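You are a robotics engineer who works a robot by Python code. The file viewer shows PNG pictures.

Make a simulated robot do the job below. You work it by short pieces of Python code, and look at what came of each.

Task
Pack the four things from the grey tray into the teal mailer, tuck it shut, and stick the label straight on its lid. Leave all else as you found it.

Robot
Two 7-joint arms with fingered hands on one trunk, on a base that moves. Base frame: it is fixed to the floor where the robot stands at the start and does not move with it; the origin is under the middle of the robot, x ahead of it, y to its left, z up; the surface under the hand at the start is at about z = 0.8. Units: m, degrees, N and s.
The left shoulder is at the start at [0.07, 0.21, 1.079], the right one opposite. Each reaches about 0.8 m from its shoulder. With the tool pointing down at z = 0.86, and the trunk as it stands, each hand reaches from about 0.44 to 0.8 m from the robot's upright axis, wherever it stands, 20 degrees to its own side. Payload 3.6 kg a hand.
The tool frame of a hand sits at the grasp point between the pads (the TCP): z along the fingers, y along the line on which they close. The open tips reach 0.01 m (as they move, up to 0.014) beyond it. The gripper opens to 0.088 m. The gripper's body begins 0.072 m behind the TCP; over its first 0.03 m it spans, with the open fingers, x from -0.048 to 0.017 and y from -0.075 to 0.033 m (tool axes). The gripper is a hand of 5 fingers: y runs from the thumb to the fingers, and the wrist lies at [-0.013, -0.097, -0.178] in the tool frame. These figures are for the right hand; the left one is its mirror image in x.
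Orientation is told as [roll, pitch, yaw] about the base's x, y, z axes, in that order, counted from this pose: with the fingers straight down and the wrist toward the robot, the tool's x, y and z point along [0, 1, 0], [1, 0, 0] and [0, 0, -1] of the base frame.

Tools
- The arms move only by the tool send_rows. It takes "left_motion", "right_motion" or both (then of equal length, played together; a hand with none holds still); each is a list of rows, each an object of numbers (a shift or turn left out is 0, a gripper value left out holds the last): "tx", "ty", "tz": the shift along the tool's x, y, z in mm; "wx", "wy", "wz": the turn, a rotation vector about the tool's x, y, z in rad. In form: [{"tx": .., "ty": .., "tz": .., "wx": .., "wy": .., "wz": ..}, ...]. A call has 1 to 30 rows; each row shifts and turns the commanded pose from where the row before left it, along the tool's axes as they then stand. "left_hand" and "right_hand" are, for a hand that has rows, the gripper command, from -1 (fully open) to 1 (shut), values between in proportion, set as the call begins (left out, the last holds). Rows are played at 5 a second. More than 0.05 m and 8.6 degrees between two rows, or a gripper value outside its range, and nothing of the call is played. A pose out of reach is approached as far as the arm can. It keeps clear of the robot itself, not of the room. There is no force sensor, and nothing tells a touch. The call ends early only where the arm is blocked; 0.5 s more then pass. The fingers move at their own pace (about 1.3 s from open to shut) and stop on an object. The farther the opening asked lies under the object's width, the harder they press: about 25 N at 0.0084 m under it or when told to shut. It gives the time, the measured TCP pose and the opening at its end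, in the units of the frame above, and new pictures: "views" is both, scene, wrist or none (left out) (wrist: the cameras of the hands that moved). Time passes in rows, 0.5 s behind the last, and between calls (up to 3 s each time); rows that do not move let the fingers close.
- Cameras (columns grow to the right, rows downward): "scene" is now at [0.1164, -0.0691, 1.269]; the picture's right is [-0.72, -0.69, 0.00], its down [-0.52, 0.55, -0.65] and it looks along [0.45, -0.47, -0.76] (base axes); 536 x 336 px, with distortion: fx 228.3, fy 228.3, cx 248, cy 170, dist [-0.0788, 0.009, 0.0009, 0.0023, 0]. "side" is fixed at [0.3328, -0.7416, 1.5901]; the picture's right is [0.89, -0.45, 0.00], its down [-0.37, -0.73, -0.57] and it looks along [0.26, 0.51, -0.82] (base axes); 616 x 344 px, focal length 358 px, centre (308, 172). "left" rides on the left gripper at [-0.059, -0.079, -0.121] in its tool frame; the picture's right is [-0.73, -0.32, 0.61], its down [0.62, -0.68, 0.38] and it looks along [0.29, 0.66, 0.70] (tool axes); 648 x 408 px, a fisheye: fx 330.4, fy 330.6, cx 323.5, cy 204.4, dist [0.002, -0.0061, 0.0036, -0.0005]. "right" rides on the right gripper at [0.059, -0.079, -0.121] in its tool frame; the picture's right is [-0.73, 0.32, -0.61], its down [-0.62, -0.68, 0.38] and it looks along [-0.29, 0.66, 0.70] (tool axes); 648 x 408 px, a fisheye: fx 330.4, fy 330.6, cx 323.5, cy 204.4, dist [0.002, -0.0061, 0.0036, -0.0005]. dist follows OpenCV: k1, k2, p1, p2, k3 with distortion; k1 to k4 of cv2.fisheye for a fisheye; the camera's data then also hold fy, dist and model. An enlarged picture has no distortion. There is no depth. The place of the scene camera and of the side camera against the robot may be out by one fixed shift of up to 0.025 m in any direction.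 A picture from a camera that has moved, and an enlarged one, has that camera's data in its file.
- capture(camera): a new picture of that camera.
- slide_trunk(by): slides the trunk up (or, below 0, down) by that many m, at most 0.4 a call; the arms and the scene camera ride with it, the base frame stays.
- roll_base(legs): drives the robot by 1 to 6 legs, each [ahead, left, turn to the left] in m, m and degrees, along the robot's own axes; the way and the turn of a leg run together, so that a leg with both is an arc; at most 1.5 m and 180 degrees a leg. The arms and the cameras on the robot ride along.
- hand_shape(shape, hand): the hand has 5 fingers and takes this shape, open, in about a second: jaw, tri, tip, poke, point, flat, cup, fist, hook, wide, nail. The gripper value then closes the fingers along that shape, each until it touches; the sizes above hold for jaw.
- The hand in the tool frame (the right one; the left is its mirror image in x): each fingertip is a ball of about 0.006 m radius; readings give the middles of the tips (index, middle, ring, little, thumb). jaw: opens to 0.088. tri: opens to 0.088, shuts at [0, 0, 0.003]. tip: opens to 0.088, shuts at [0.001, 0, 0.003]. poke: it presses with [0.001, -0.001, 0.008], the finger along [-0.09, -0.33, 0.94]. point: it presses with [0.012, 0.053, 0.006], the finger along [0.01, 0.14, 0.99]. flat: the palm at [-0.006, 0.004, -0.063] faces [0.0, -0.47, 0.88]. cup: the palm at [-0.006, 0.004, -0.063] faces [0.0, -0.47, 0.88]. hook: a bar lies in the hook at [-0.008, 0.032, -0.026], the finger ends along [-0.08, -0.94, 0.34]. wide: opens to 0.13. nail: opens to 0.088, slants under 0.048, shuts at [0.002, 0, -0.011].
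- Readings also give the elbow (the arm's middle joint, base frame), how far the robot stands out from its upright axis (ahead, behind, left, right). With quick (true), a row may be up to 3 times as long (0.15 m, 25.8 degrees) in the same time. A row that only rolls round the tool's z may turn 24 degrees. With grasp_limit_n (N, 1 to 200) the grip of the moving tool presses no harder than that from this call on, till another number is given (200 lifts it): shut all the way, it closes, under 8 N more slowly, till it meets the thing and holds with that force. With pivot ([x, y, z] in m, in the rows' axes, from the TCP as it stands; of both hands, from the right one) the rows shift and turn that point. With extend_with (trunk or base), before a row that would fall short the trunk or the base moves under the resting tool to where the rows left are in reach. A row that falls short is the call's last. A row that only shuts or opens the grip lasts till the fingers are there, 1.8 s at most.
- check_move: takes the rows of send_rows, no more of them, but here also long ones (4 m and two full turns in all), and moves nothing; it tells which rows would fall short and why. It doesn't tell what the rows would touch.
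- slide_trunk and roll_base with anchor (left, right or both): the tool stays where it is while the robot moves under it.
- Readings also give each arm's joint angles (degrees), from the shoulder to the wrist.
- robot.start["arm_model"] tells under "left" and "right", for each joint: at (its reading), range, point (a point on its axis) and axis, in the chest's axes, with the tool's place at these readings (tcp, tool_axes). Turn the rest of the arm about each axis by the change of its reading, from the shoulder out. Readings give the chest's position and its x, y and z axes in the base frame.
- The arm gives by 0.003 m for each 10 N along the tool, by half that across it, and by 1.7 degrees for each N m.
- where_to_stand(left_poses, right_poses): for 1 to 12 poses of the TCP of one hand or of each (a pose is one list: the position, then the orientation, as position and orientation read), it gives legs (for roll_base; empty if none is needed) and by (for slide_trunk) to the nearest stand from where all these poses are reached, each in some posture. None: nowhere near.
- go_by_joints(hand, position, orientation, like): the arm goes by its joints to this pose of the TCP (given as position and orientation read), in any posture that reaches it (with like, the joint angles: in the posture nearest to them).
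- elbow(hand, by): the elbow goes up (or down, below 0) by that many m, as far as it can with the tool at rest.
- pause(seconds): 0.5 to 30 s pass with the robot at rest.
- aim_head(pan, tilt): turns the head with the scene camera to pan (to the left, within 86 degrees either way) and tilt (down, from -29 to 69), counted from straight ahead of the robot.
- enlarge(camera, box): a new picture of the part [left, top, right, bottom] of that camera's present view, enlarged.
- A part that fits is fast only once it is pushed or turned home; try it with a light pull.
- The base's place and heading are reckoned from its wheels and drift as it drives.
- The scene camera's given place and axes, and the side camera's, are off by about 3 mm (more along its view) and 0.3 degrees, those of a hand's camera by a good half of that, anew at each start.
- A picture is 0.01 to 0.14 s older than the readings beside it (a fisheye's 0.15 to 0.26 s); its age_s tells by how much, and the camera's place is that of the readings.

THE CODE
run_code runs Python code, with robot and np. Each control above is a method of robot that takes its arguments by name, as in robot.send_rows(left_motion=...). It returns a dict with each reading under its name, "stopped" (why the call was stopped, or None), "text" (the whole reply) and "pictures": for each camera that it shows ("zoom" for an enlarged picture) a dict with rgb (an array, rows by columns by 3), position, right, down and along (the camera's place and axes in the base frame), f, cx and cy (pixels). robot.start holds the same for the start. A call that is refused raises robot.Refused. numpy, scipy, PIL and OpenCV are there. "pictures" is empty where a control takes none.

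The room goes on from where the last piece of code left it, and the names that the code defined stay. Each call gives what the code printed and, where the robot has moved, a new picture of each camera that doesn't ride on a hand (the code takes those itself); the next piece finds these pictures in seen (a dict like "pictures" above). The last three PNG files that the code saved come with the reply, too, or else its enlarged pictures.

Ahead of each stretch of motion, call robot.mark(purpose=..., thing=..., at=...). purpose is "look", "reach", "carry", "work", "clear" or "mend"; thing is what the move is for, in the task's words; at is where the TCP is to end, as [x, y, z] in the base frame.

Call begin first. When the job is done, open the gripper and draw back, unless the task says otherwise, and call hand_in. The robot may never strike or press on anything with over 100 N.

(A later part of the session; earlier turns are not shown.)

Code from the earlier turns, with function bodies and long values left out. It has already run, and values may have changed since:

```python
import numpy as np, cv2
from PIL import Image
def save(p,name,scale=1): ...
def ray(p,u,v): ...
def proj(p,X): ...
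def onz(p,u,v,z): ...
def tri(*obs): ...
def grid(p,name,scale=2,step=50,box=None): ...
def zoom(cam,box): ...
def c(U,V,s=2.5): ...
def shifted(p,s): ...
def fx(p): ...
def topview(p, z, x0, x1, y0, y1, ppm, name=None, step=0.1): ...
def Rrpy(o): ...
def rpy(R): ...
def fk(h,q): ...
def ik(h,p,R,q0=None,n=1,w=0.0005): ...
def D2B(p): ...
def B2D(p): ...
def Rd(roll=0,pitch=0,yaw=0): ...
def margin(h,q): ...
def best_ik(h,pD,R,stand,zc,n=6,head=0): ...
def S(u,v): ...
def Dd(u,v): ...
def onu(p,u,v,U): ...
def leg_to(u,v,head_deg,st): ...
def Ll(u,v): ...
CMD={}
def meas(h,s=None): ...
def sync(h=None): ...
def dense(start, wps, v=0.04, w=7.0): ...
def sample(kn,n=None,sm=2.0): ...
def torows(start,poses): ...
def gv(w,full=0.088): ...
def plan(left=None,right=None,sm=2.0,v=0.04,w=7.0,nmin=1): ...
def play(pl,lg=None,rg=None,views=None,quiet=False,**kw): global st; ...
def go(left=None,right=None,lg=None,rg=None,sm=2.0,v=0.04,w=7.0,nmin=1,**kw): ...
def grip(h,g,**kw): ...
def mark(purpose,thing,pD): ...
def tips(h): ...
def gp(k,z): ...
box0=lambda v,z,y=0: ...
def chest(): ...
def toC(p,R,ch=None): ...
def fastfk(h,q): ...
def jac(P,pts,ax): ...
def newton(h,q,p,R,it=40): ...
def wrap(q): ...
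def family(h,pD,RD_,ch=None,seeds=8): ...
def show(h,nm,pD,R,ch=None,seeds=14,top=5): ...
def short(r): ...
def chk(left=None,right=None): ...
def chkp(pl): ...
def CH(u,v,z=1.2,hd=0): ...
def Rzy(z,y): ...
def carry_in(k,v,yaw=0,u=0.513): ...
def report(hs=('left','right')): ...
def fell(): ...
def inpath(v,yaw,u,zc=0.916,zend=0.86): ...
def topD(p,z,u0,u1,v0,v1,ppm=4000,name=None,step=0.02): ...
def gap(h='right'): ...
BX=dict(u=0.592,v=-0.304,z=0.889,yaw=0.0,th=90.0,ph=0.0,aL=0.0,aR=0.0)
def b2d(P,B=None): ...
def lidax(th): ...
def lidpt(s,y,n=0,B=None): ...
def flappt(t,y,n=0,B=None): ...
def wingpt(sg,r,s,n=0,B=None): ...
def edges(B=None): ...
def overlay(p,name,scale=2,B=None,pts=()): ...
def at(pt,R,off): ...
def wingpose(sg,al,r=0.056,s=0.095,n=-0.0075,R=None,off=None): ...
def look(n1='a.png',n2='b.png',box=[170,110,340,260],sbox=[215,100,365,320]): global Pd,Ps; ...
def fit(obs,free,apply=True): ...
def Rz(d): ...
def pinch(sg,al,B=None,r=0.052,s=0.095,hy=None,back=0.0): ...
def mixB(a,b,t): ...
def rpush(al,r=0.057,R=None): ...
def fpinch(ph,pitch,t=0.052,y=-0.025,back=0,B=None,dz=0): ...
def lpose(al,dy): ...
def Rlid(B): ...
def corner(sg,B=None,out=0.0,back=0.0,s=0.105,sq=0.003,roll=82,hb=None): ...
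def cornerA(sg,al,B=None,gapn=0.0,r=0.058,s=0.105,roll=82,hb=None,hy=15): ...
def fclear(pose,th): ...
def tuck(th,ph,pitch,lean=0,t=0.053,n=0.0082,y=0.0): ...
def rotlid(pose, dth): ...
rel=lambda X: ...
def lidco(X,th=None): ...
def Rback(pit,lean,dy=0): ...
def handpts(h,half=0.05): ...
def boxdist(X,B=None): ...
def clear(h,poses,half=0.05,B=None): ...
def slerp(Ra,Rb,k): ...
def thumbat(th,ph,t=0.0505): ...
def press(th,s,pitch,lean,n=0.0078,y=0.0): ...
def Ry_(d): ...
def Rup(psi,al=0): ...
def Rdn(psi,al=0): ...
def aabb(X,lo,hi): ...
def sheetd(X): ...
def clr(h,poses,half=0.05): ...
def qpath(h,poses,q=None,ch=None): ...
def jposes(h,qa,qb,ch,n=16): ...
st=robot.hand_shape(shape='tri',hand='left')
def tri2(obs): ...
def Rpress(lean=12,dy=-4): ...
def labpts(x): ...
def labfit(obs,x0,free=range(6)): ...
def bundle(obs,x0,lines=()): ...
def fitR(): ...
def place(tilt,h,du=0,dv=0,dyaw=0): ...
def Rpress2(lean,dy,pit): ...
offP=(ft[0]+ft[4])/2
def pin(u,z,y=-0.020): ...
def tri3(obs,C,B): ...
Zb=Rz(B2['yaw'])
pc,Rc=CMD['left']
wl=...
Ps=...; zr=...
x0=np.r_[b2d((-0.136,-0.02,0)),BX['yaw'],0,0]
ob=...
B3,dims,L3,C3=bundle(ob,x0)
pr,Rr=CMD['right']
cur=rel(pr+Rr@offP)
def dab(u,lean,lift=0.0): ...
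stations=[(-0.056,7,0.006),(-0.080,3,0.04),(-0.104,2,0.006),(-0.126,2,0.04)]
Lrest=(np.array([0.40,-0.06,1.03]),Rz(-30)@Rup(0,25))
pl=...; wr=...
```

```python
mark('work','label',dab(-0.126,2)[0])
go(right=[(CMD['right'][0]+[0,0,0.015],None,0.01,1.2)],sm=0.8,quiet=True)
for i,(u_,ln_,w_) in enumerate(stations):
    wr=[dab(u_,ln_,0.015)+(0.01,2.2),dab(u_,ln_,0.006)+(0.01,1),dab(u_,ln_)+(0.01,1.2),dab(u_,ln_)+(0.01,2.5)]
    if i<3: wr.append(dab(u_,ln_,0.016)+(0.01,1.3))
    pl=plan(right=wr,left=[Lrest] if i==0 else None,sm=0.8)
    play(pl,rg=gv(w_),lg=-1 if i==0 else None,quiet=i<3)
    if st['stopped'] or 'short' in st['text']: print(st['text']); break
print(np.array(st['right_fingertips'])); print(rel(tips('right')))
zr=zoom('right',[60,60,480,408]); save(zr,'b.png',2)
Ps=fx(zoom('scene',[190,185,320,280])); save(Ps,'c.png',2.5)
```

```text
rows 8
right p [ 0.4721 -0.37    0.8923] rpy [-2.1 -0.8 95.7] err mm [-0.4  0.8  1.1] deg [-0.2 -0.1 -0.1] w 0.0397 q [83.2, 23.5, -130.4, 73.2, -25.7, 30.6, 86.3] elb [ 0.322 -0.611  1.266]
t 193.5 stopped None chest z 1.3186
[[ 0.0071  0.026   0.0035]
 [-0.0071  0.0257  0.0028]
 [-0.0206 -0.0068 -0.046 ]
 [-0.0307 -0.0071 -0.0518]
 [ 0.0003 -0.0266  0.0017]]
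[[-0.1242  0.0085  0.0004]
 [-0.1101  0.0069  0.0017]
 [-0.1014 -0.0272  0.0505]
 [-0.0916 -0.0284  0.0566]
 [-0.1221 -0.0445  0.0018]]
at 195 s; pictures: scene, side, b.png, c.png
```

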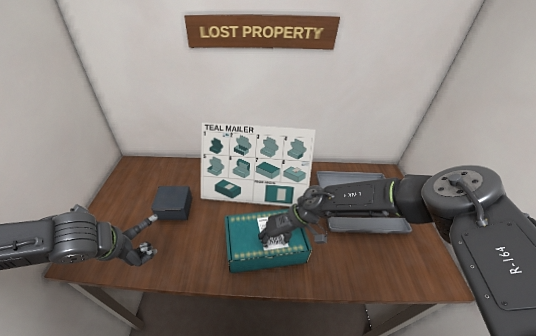

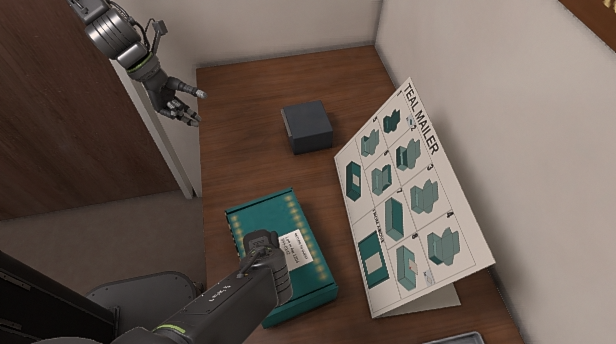

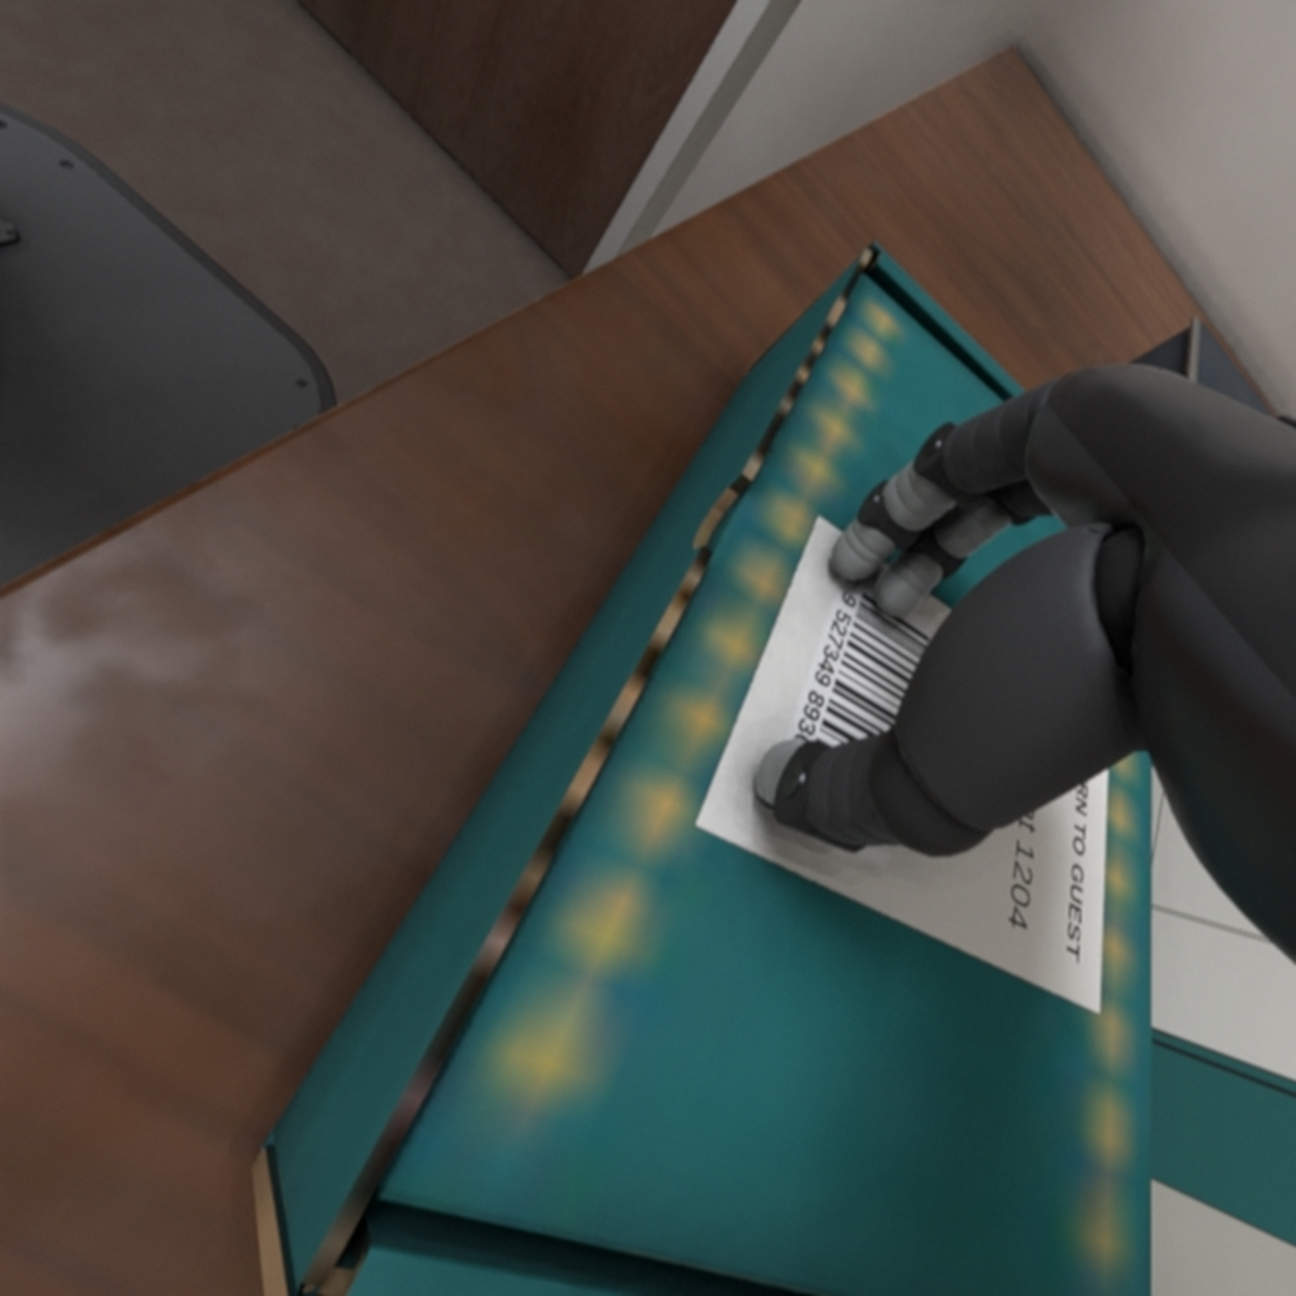

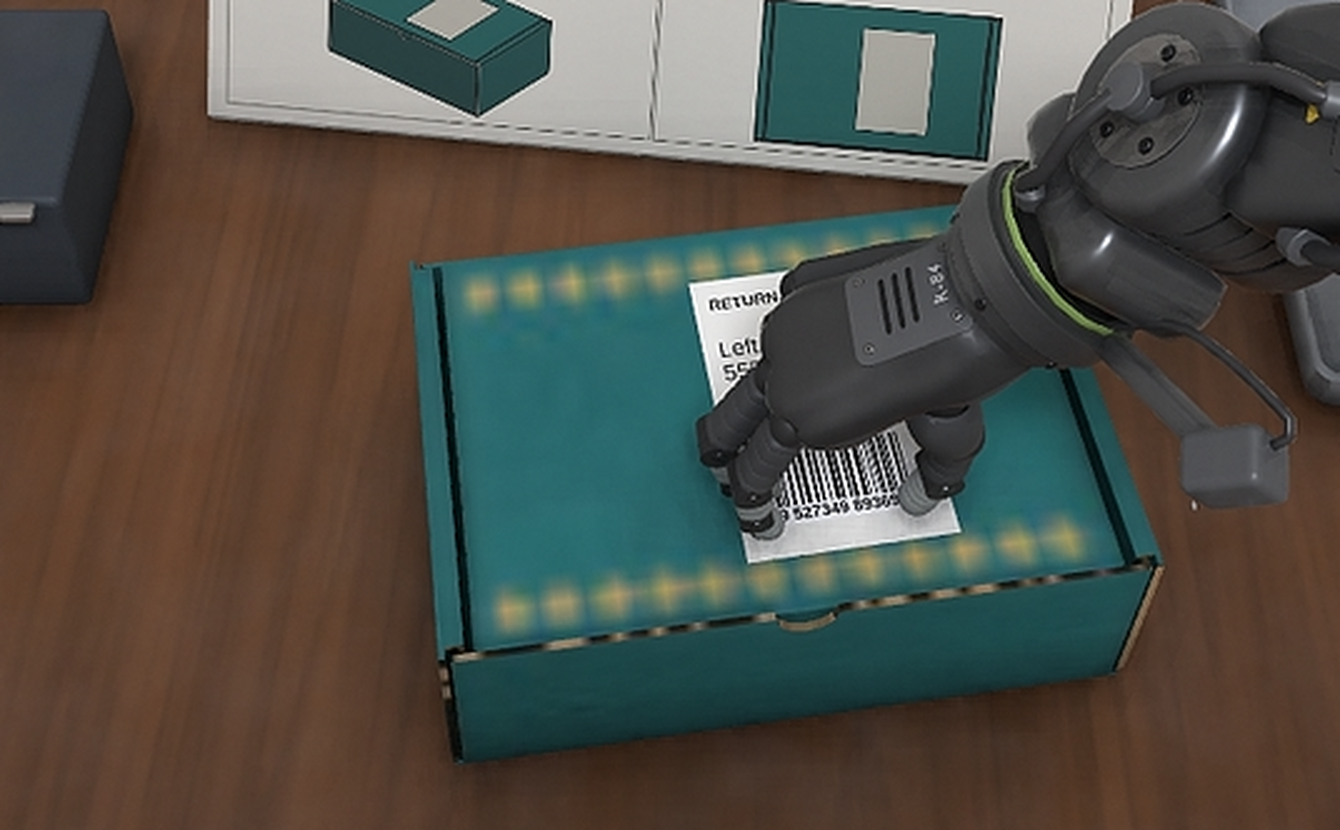

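```python
z0=zoom('right',[230,240,330,330]); save(z0,'a.png',1.5)
pb=meas('right')[0]
go(right=[(CMD['right'][0]+[0,0,-0.003],None,0.01,1.2)],sm=0.8)
print('moved',(meas('right')[0]-pb).round(4)); print(np.array(st['right_fingertips']))
z1=zoom('right',[230,240,330,330]); save(z1,'b.png',1.5)
zr2=zoom('right',[60,60,480,408]); save(zr2,'c.png',2)
```

```text
rows 2
right p [ 0.4723 -0.3705  0.892 ] rpy [-2.1 -0.8 95.7] err mm [-0.2  0.3  3.8] deg [-0.2 -0.1 -0.1] w 0.0398 q [83.1, 23.5, -130.3, 72.8, -25.7, 30.7, 86.3] elb [ 0.323 -0.613  1.262]
t 199.3 stopped None chest z 1.3191
moved [ 0.0002 -0.0005 -0.0003]
[[ 0.0079  0.0257  0.0033]
 [-0.0071  0.0257  0.0028]
 [-0.0206 -0.0068 -0.046 ]
 [-0.0307 -0.0071 -0.0518]
 [-0.0005 -0.0263  0.0015]]
at 201 s; pictures: scene, side, a.png, b.png, c.png
```

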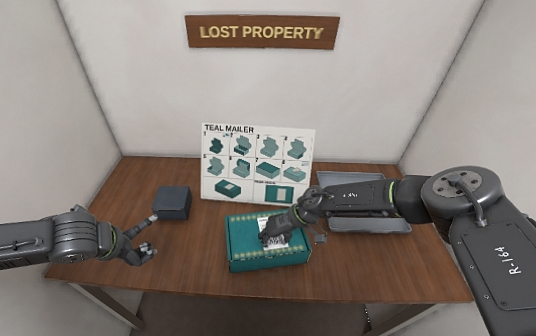

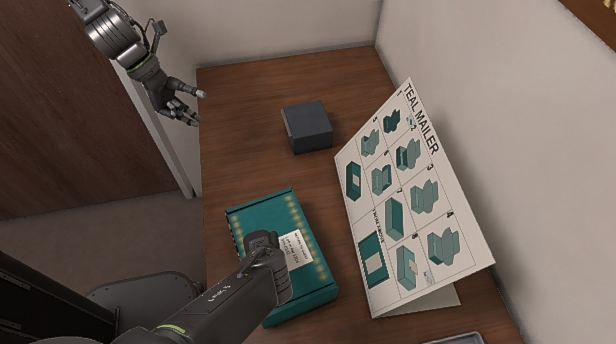

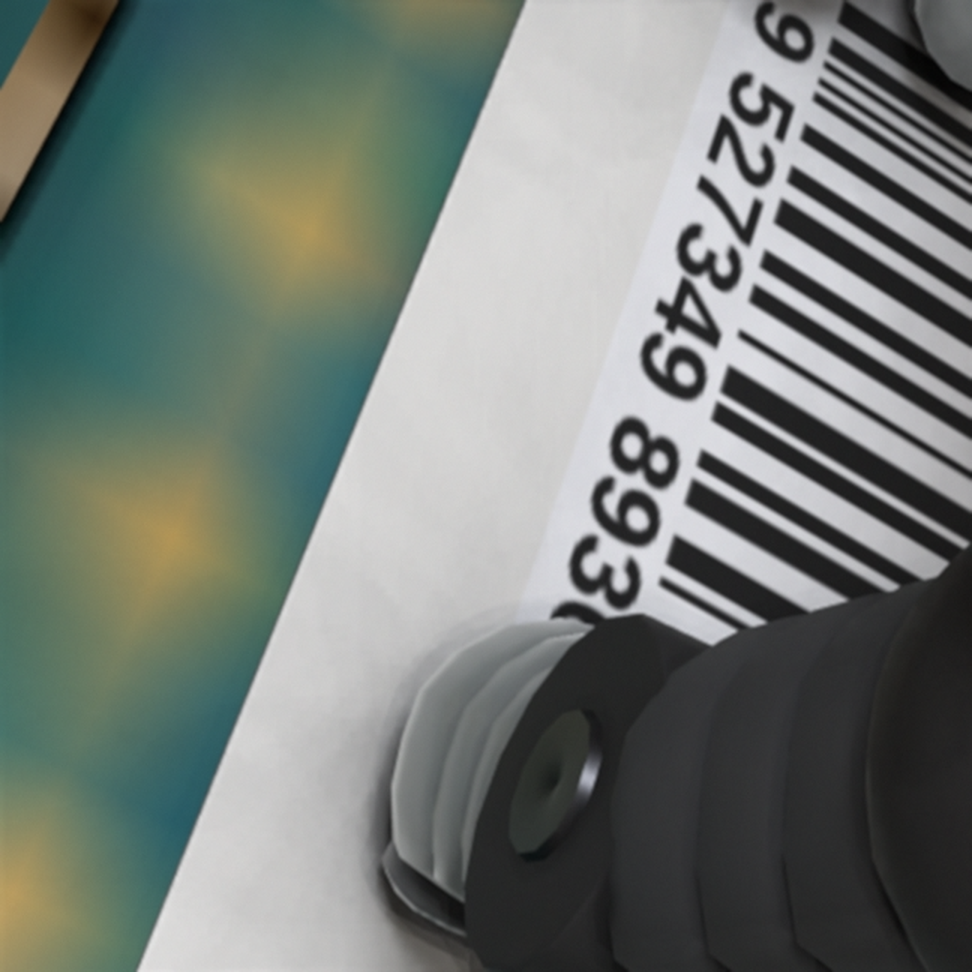

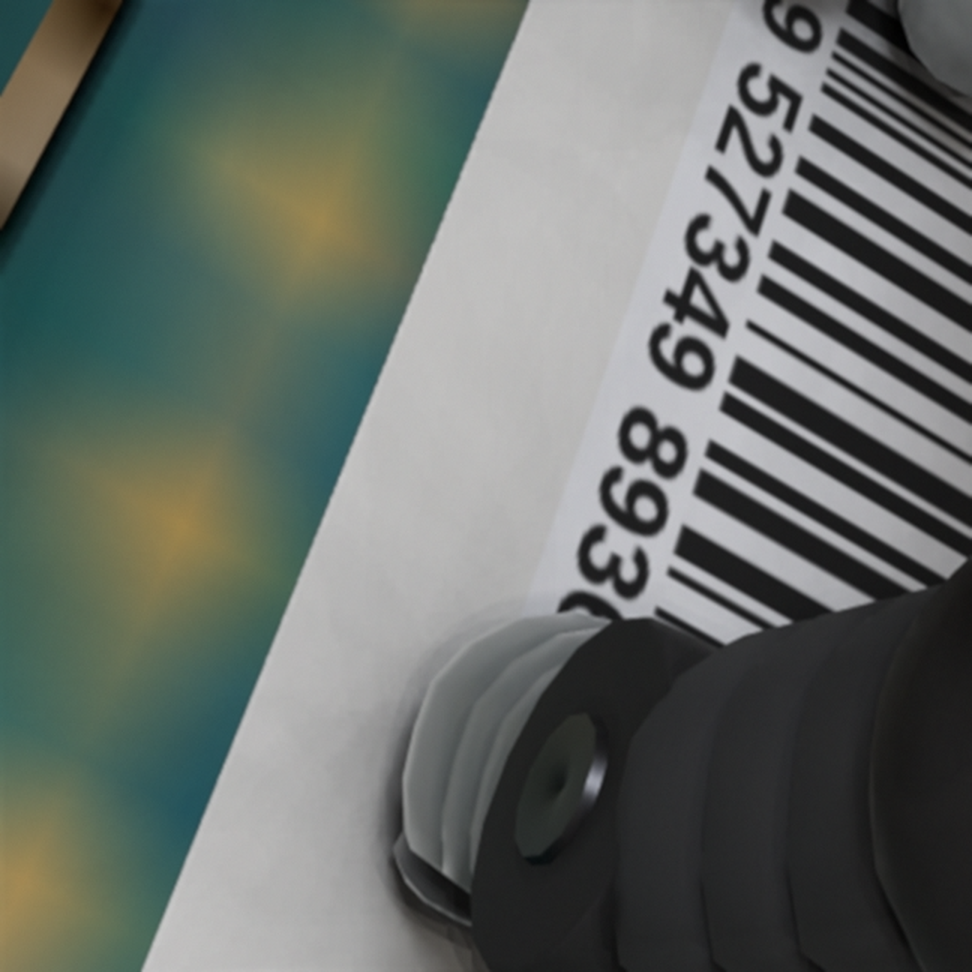

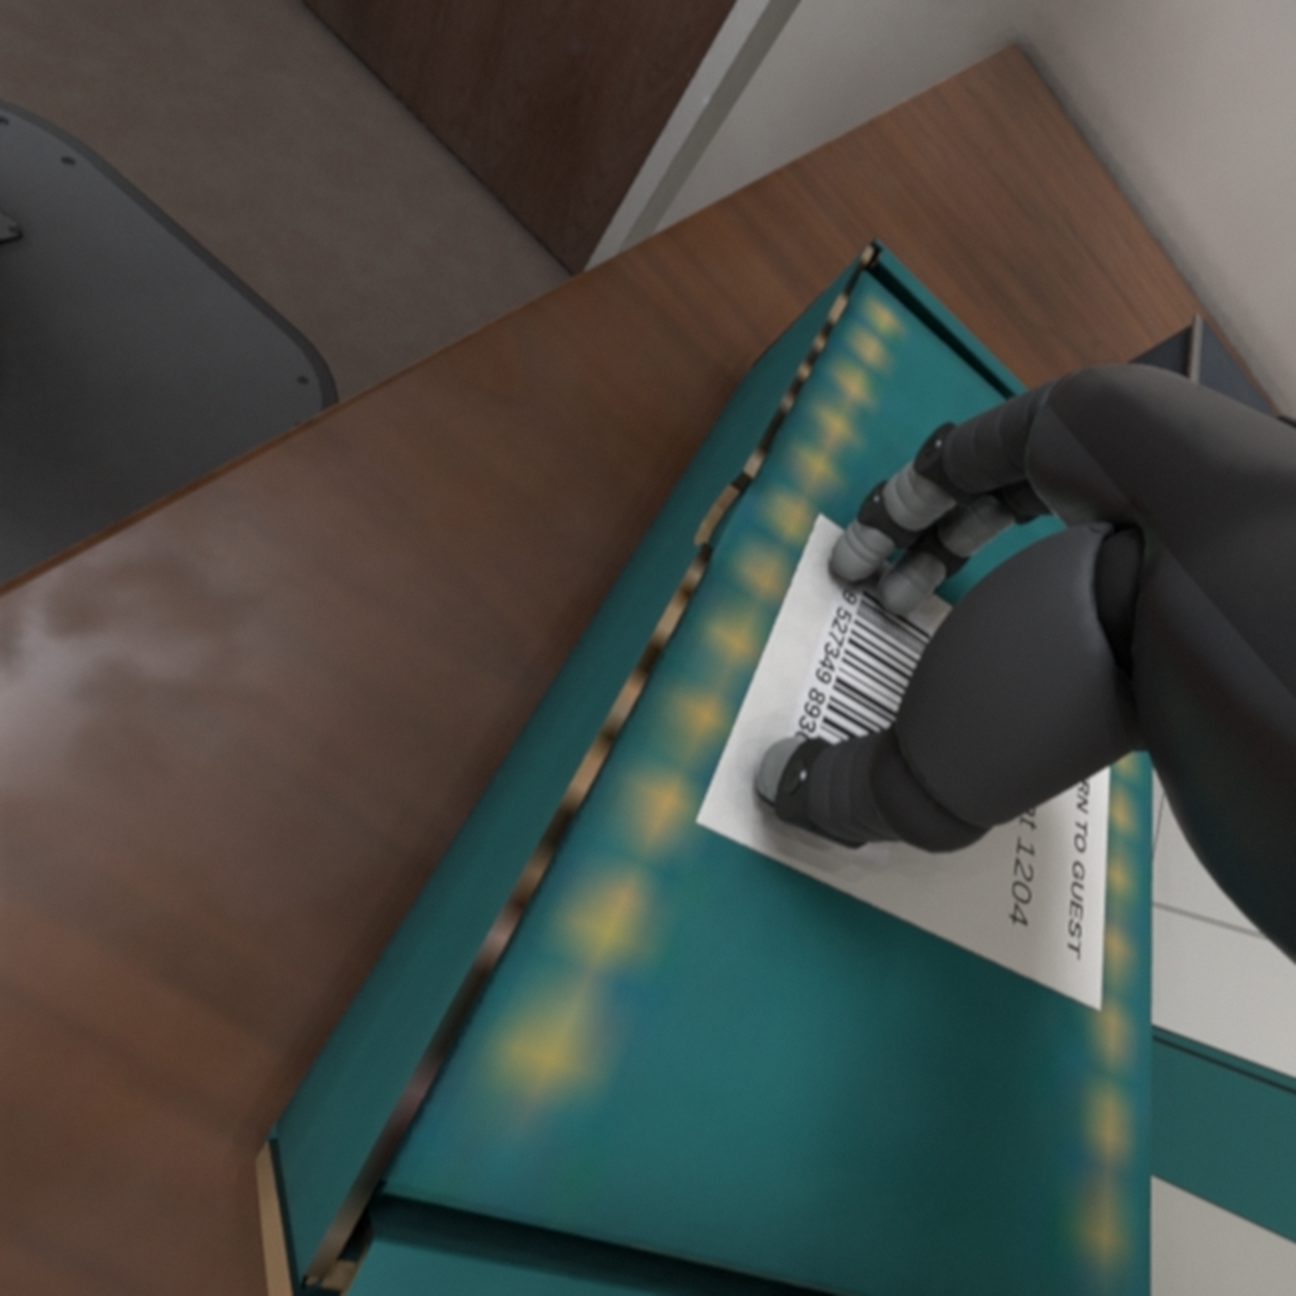

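```python
pr,Rr=CMD['right']; Zb=Rz(BX['yaw']); mid=pr+Zb@[0.039,0,0.0010]
wr=[(pr+[0,0,0.018],None,0.01,1.4),(mid+[0,0,0.018],None,0.02,2),(mid+[0,0,0.008],None,0.01,1),(mid,None,0.01,1.4),(mid,None,0.01,4),(mid+[0,0,0.025],None,0.01,1.6)]
mark('work','label',mid)
play(plan(right=wr,sm=0.8))
Rrest=(np.array([0.46,-0.56,1.04]),Rd(0,-15,55))
pl=plan(right=[(CMD['right'][0]+[0,-0.02,0.05],None,0.03),Rrest])
if chkp(pl):
    mark('clear','teal mailer',Rrest[0])
    play(pl,rg=-1)
Ps=fx(zoom('scene',[200,195,330,285])); save(Ps,'a.png',2.5)
Pd=fx(zoom('side',[215,180,345,335])); save(Pd,'b.png',2.2)
Pw=fx(zoom('scene',[120,110,440,300])); save(Pw,'c.png',2.5)
```

```text
rows 13
right p [ 0.5104 -0.3649  0.9153] rpy [-2.1 -1.  95.7] err mm [-0.4 -1.4  1.1] deg [ 0.  -0.1 -0.1] w 0.0391 q [83.5, 19.9, -127.8, 63.5, -24.4, 38.3, 86.4] elb [ 0.329 -0.593  1.264]
t 204.6 stopped None chest z 1.3193
every row is in reach
rows 10
right p [ 0.4596 -0.5618  1.0393] rpy [  0.3 -15.   55.2] err mm [-0.4 -1.8 -0.7] deg [0.2 0.2 0.3] w 0.0814 q [100.6, 72.1, -127.1, 104.3, -38.9, 22.5, 112.7] elb [ 0.155 -0.796  1.322]
t 207.7 stopped None chest z 1.3175
at 210 s; pictures: scene, side, a.png, b.png, c.png
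```

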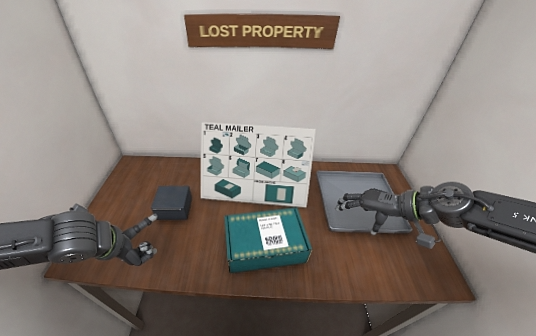

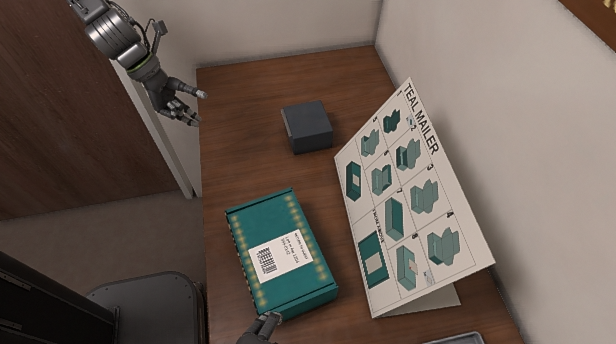

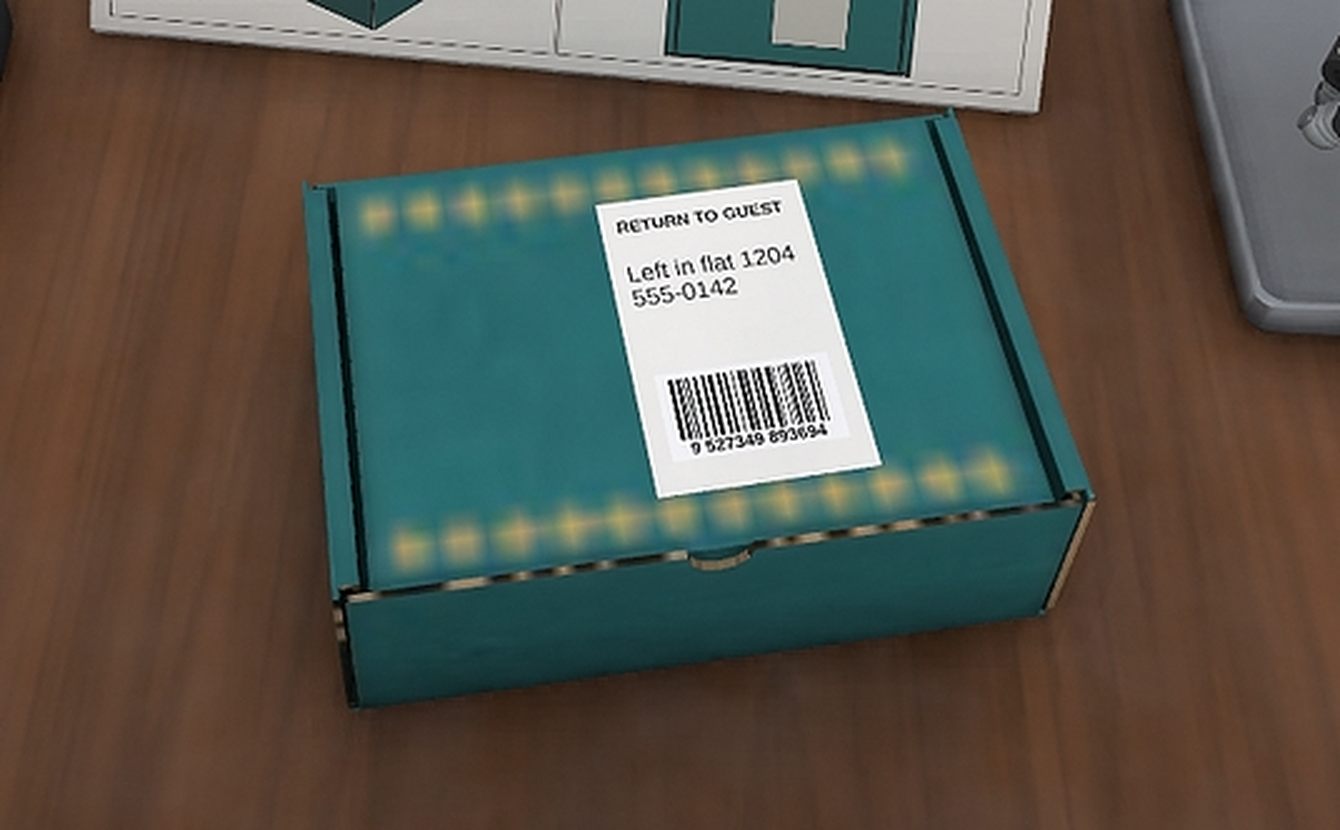

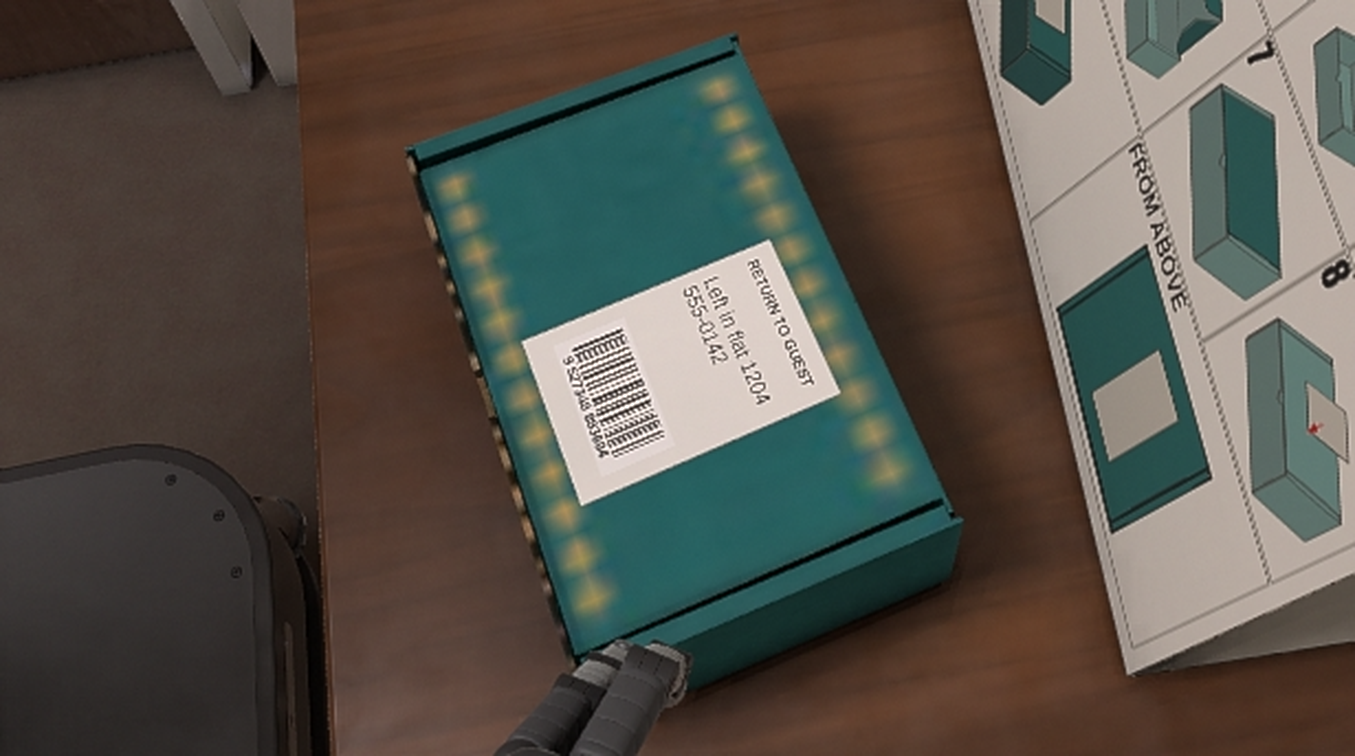

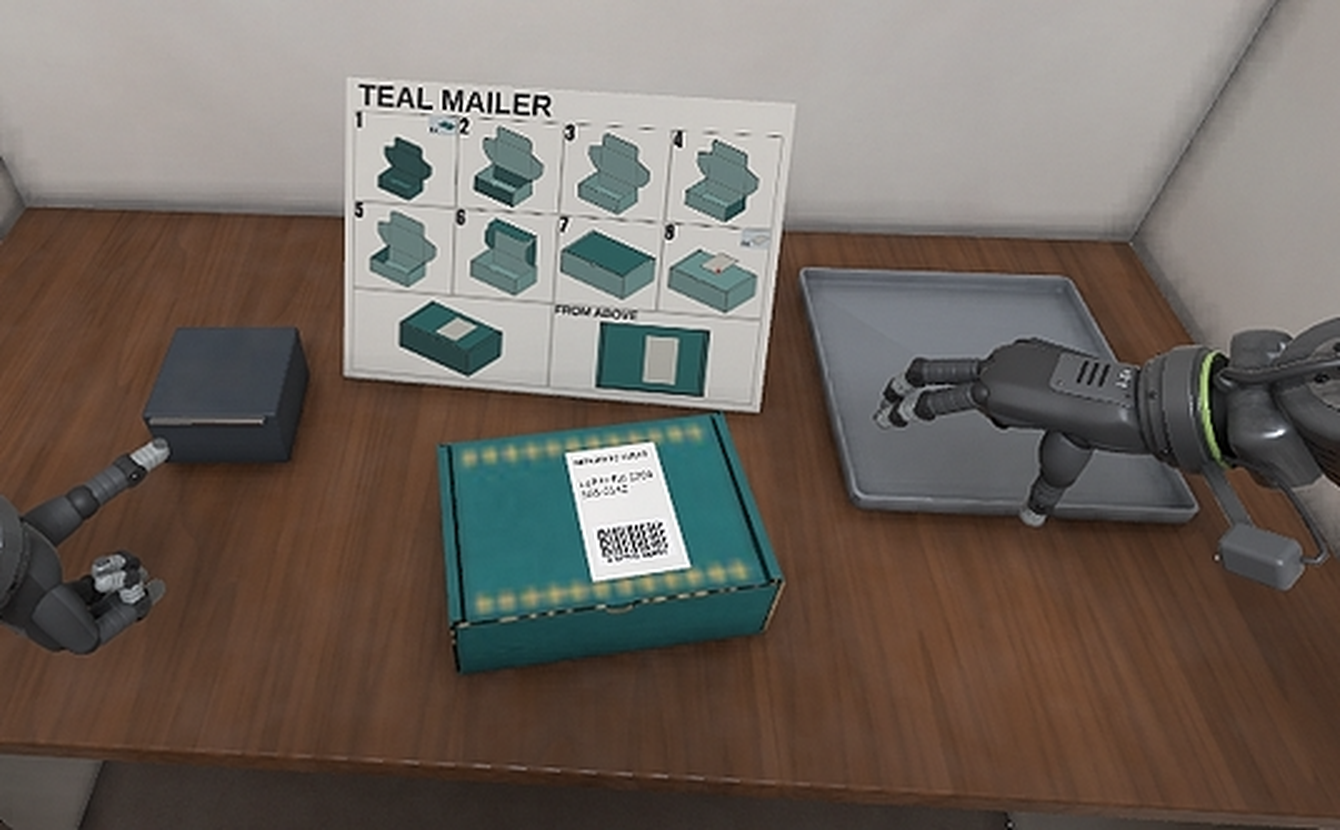

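```python
ob=[('scene',Ps,2.5,dict(lTL=(595,205),lTR=(796,180),lBL=(658,498),lBR=(882,464),BLt=(303,181),BRt=(951,110),FRt=(1097,497),FLb=(348,708),FRb=(1047,613))),
    ('side',Pd,2.2,dict(lTL=(769,239),lTR=(841,394),lBL=(521,342),lBR=(581,505),FLt=(406,149),BLt=(736,35),BRt=(963,519)))]
B4,dims,L4,C4=bundle(ob,x0)
a0=robot.start['pictures']['side']['rgb']; a1=robot.capture(camera='side')['pictures']['side']['rgb']
Image.fromarray(cv2.resize(np.vstack([a0,a1]),None,fx=2,fy=2,interpolation=cv2.INTER_CUBIC)).save('a.png')
```

```text
{'u': 0.5892, 'v': -0.3257, 'z': 0.8921, 'yaw': 10.9592} [0.1592 0.2472 0.0824]
{'sc:lTL': 0.1, 'sc:lTR': 0.1, 'sc:lBL': 0.3, 'sc:lBR': 0.3, 'sc:BLt': 0.2, 'sc:BRt': 0.3, 'sc:FRt': 1.0, 'sc:FLb': 0.3, 'sc:FRb': 0.5, 'si:lTL': 0.3, 'si:lTR': 0.4, 'si:lBL': 0.2, 'si:lBR': 0.3, 'si:FLt': 0.3, 'si:BLt': 0.7, 'si:BRt': 0.3}
{'scene': [0.9, 0.8, -0.4, -0.1, -0.1, 0.1], 'side': [-0.9, -0.8, 0.4, 0.0, 0.0, 0.0]}
{'BL': array([-0.138 ,  0.0167, -0.0018]), 'BR': array([-0.1367, -0.059 , -0.0021]), 'TL': array([-0.0243,  0.0187,  0.0005]), 'TR': array([-0.0229, -0.057 ,  0.0002])} yaw 1.01 tilt -1.1 roll 0.2
at 212 s; pictures: a.png
```

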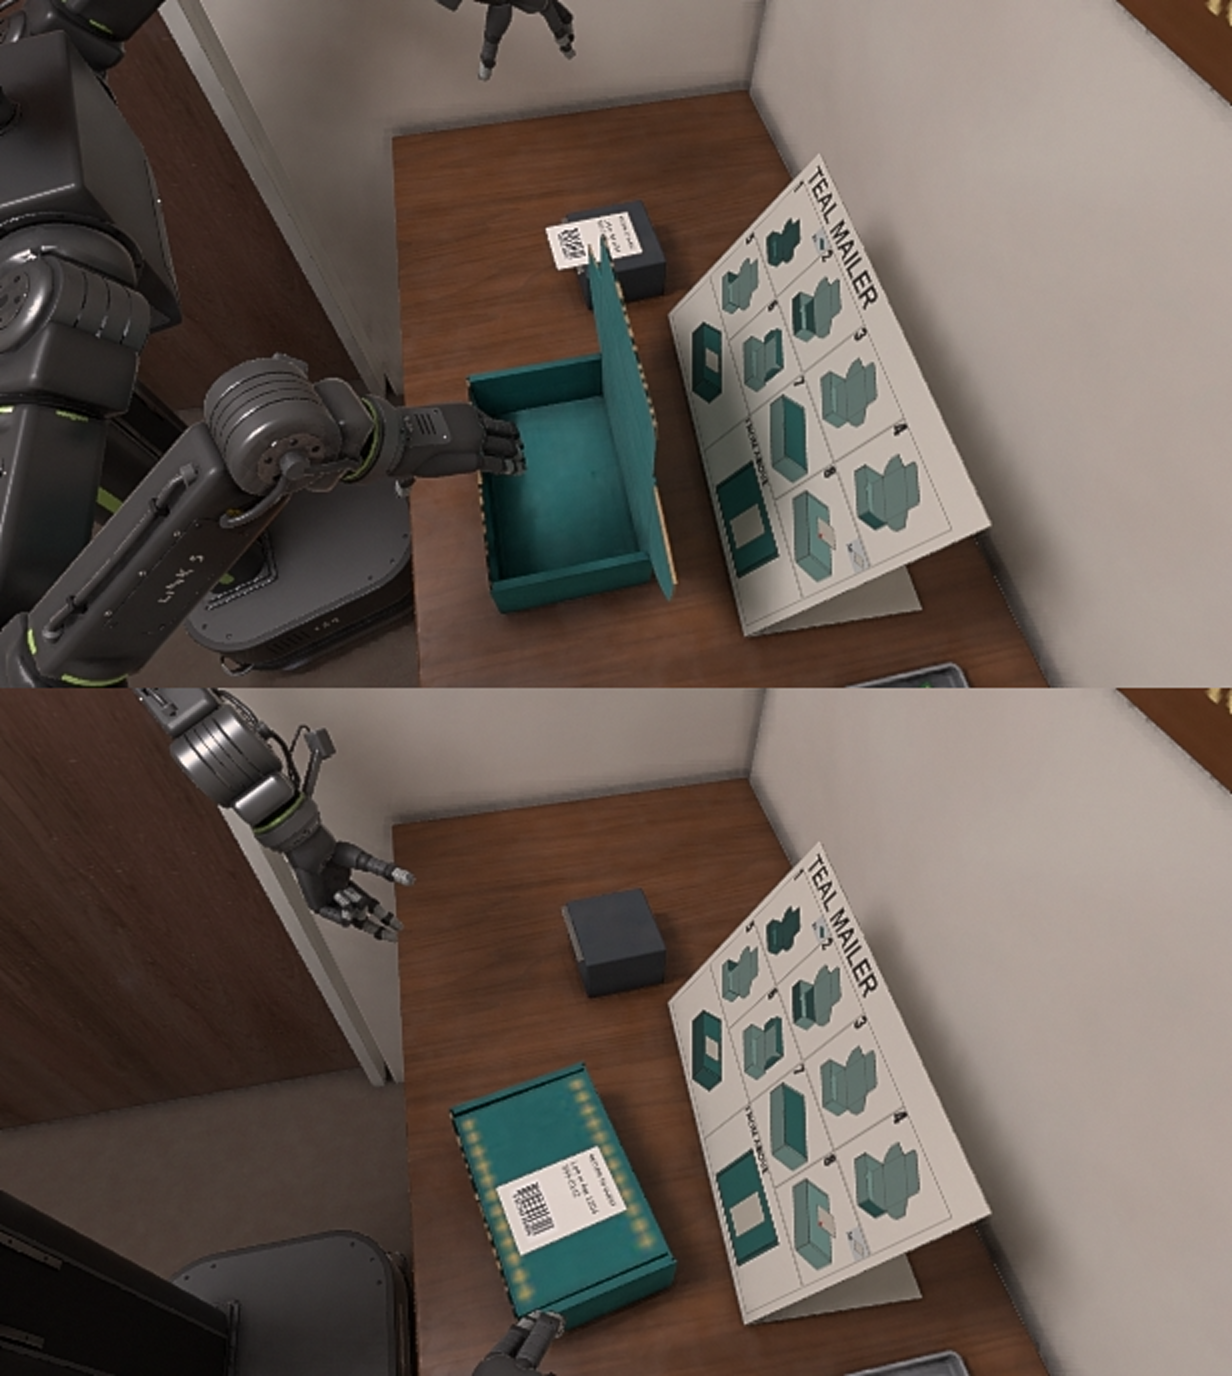

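```python
s0_=fx(robot.start['pictures']['side'])
def hit(uv,z=0.889):
    o,d=ray(s0_,*c(*uv,2)); return B2D(o+d*(z-o[2])/d[2])[:2]
A_0=np.array([hit(p) for p in [(468,377),(493,585),(601,354),(650,552)]]); A_1=np.array([hit(p) for p in [(450,423),(519,629),(584,376),(677,573)]])
print(A_0.round(3),A_1.round(3),'shift',np.linalg.norm(A_0.mean(0)-A_1.mean(0)).round(3))
for A in (A_0,A_1):
    e=(A[0]-A[1]+A[2]-A[3]); print(np.degrees(np.arctan2(-e[0],e[1])).round(1))
```

```text
[[ 0.437 -0.178]
 [ 0.439 -0.42 ]
 [ 0.593 -0.179]
 [ 0.595 -0.42 ]] [[ 0.412 -0.234]
 [ 0.459 -0.465]
 [ 0.568 -0.204]
 [ 0.615 -0.445]] shift 0.038
0.5
11.3
at 212 s; pictures: none, as the robot has not moved
```

Request:
hand_in()

```text
Handed in.
```

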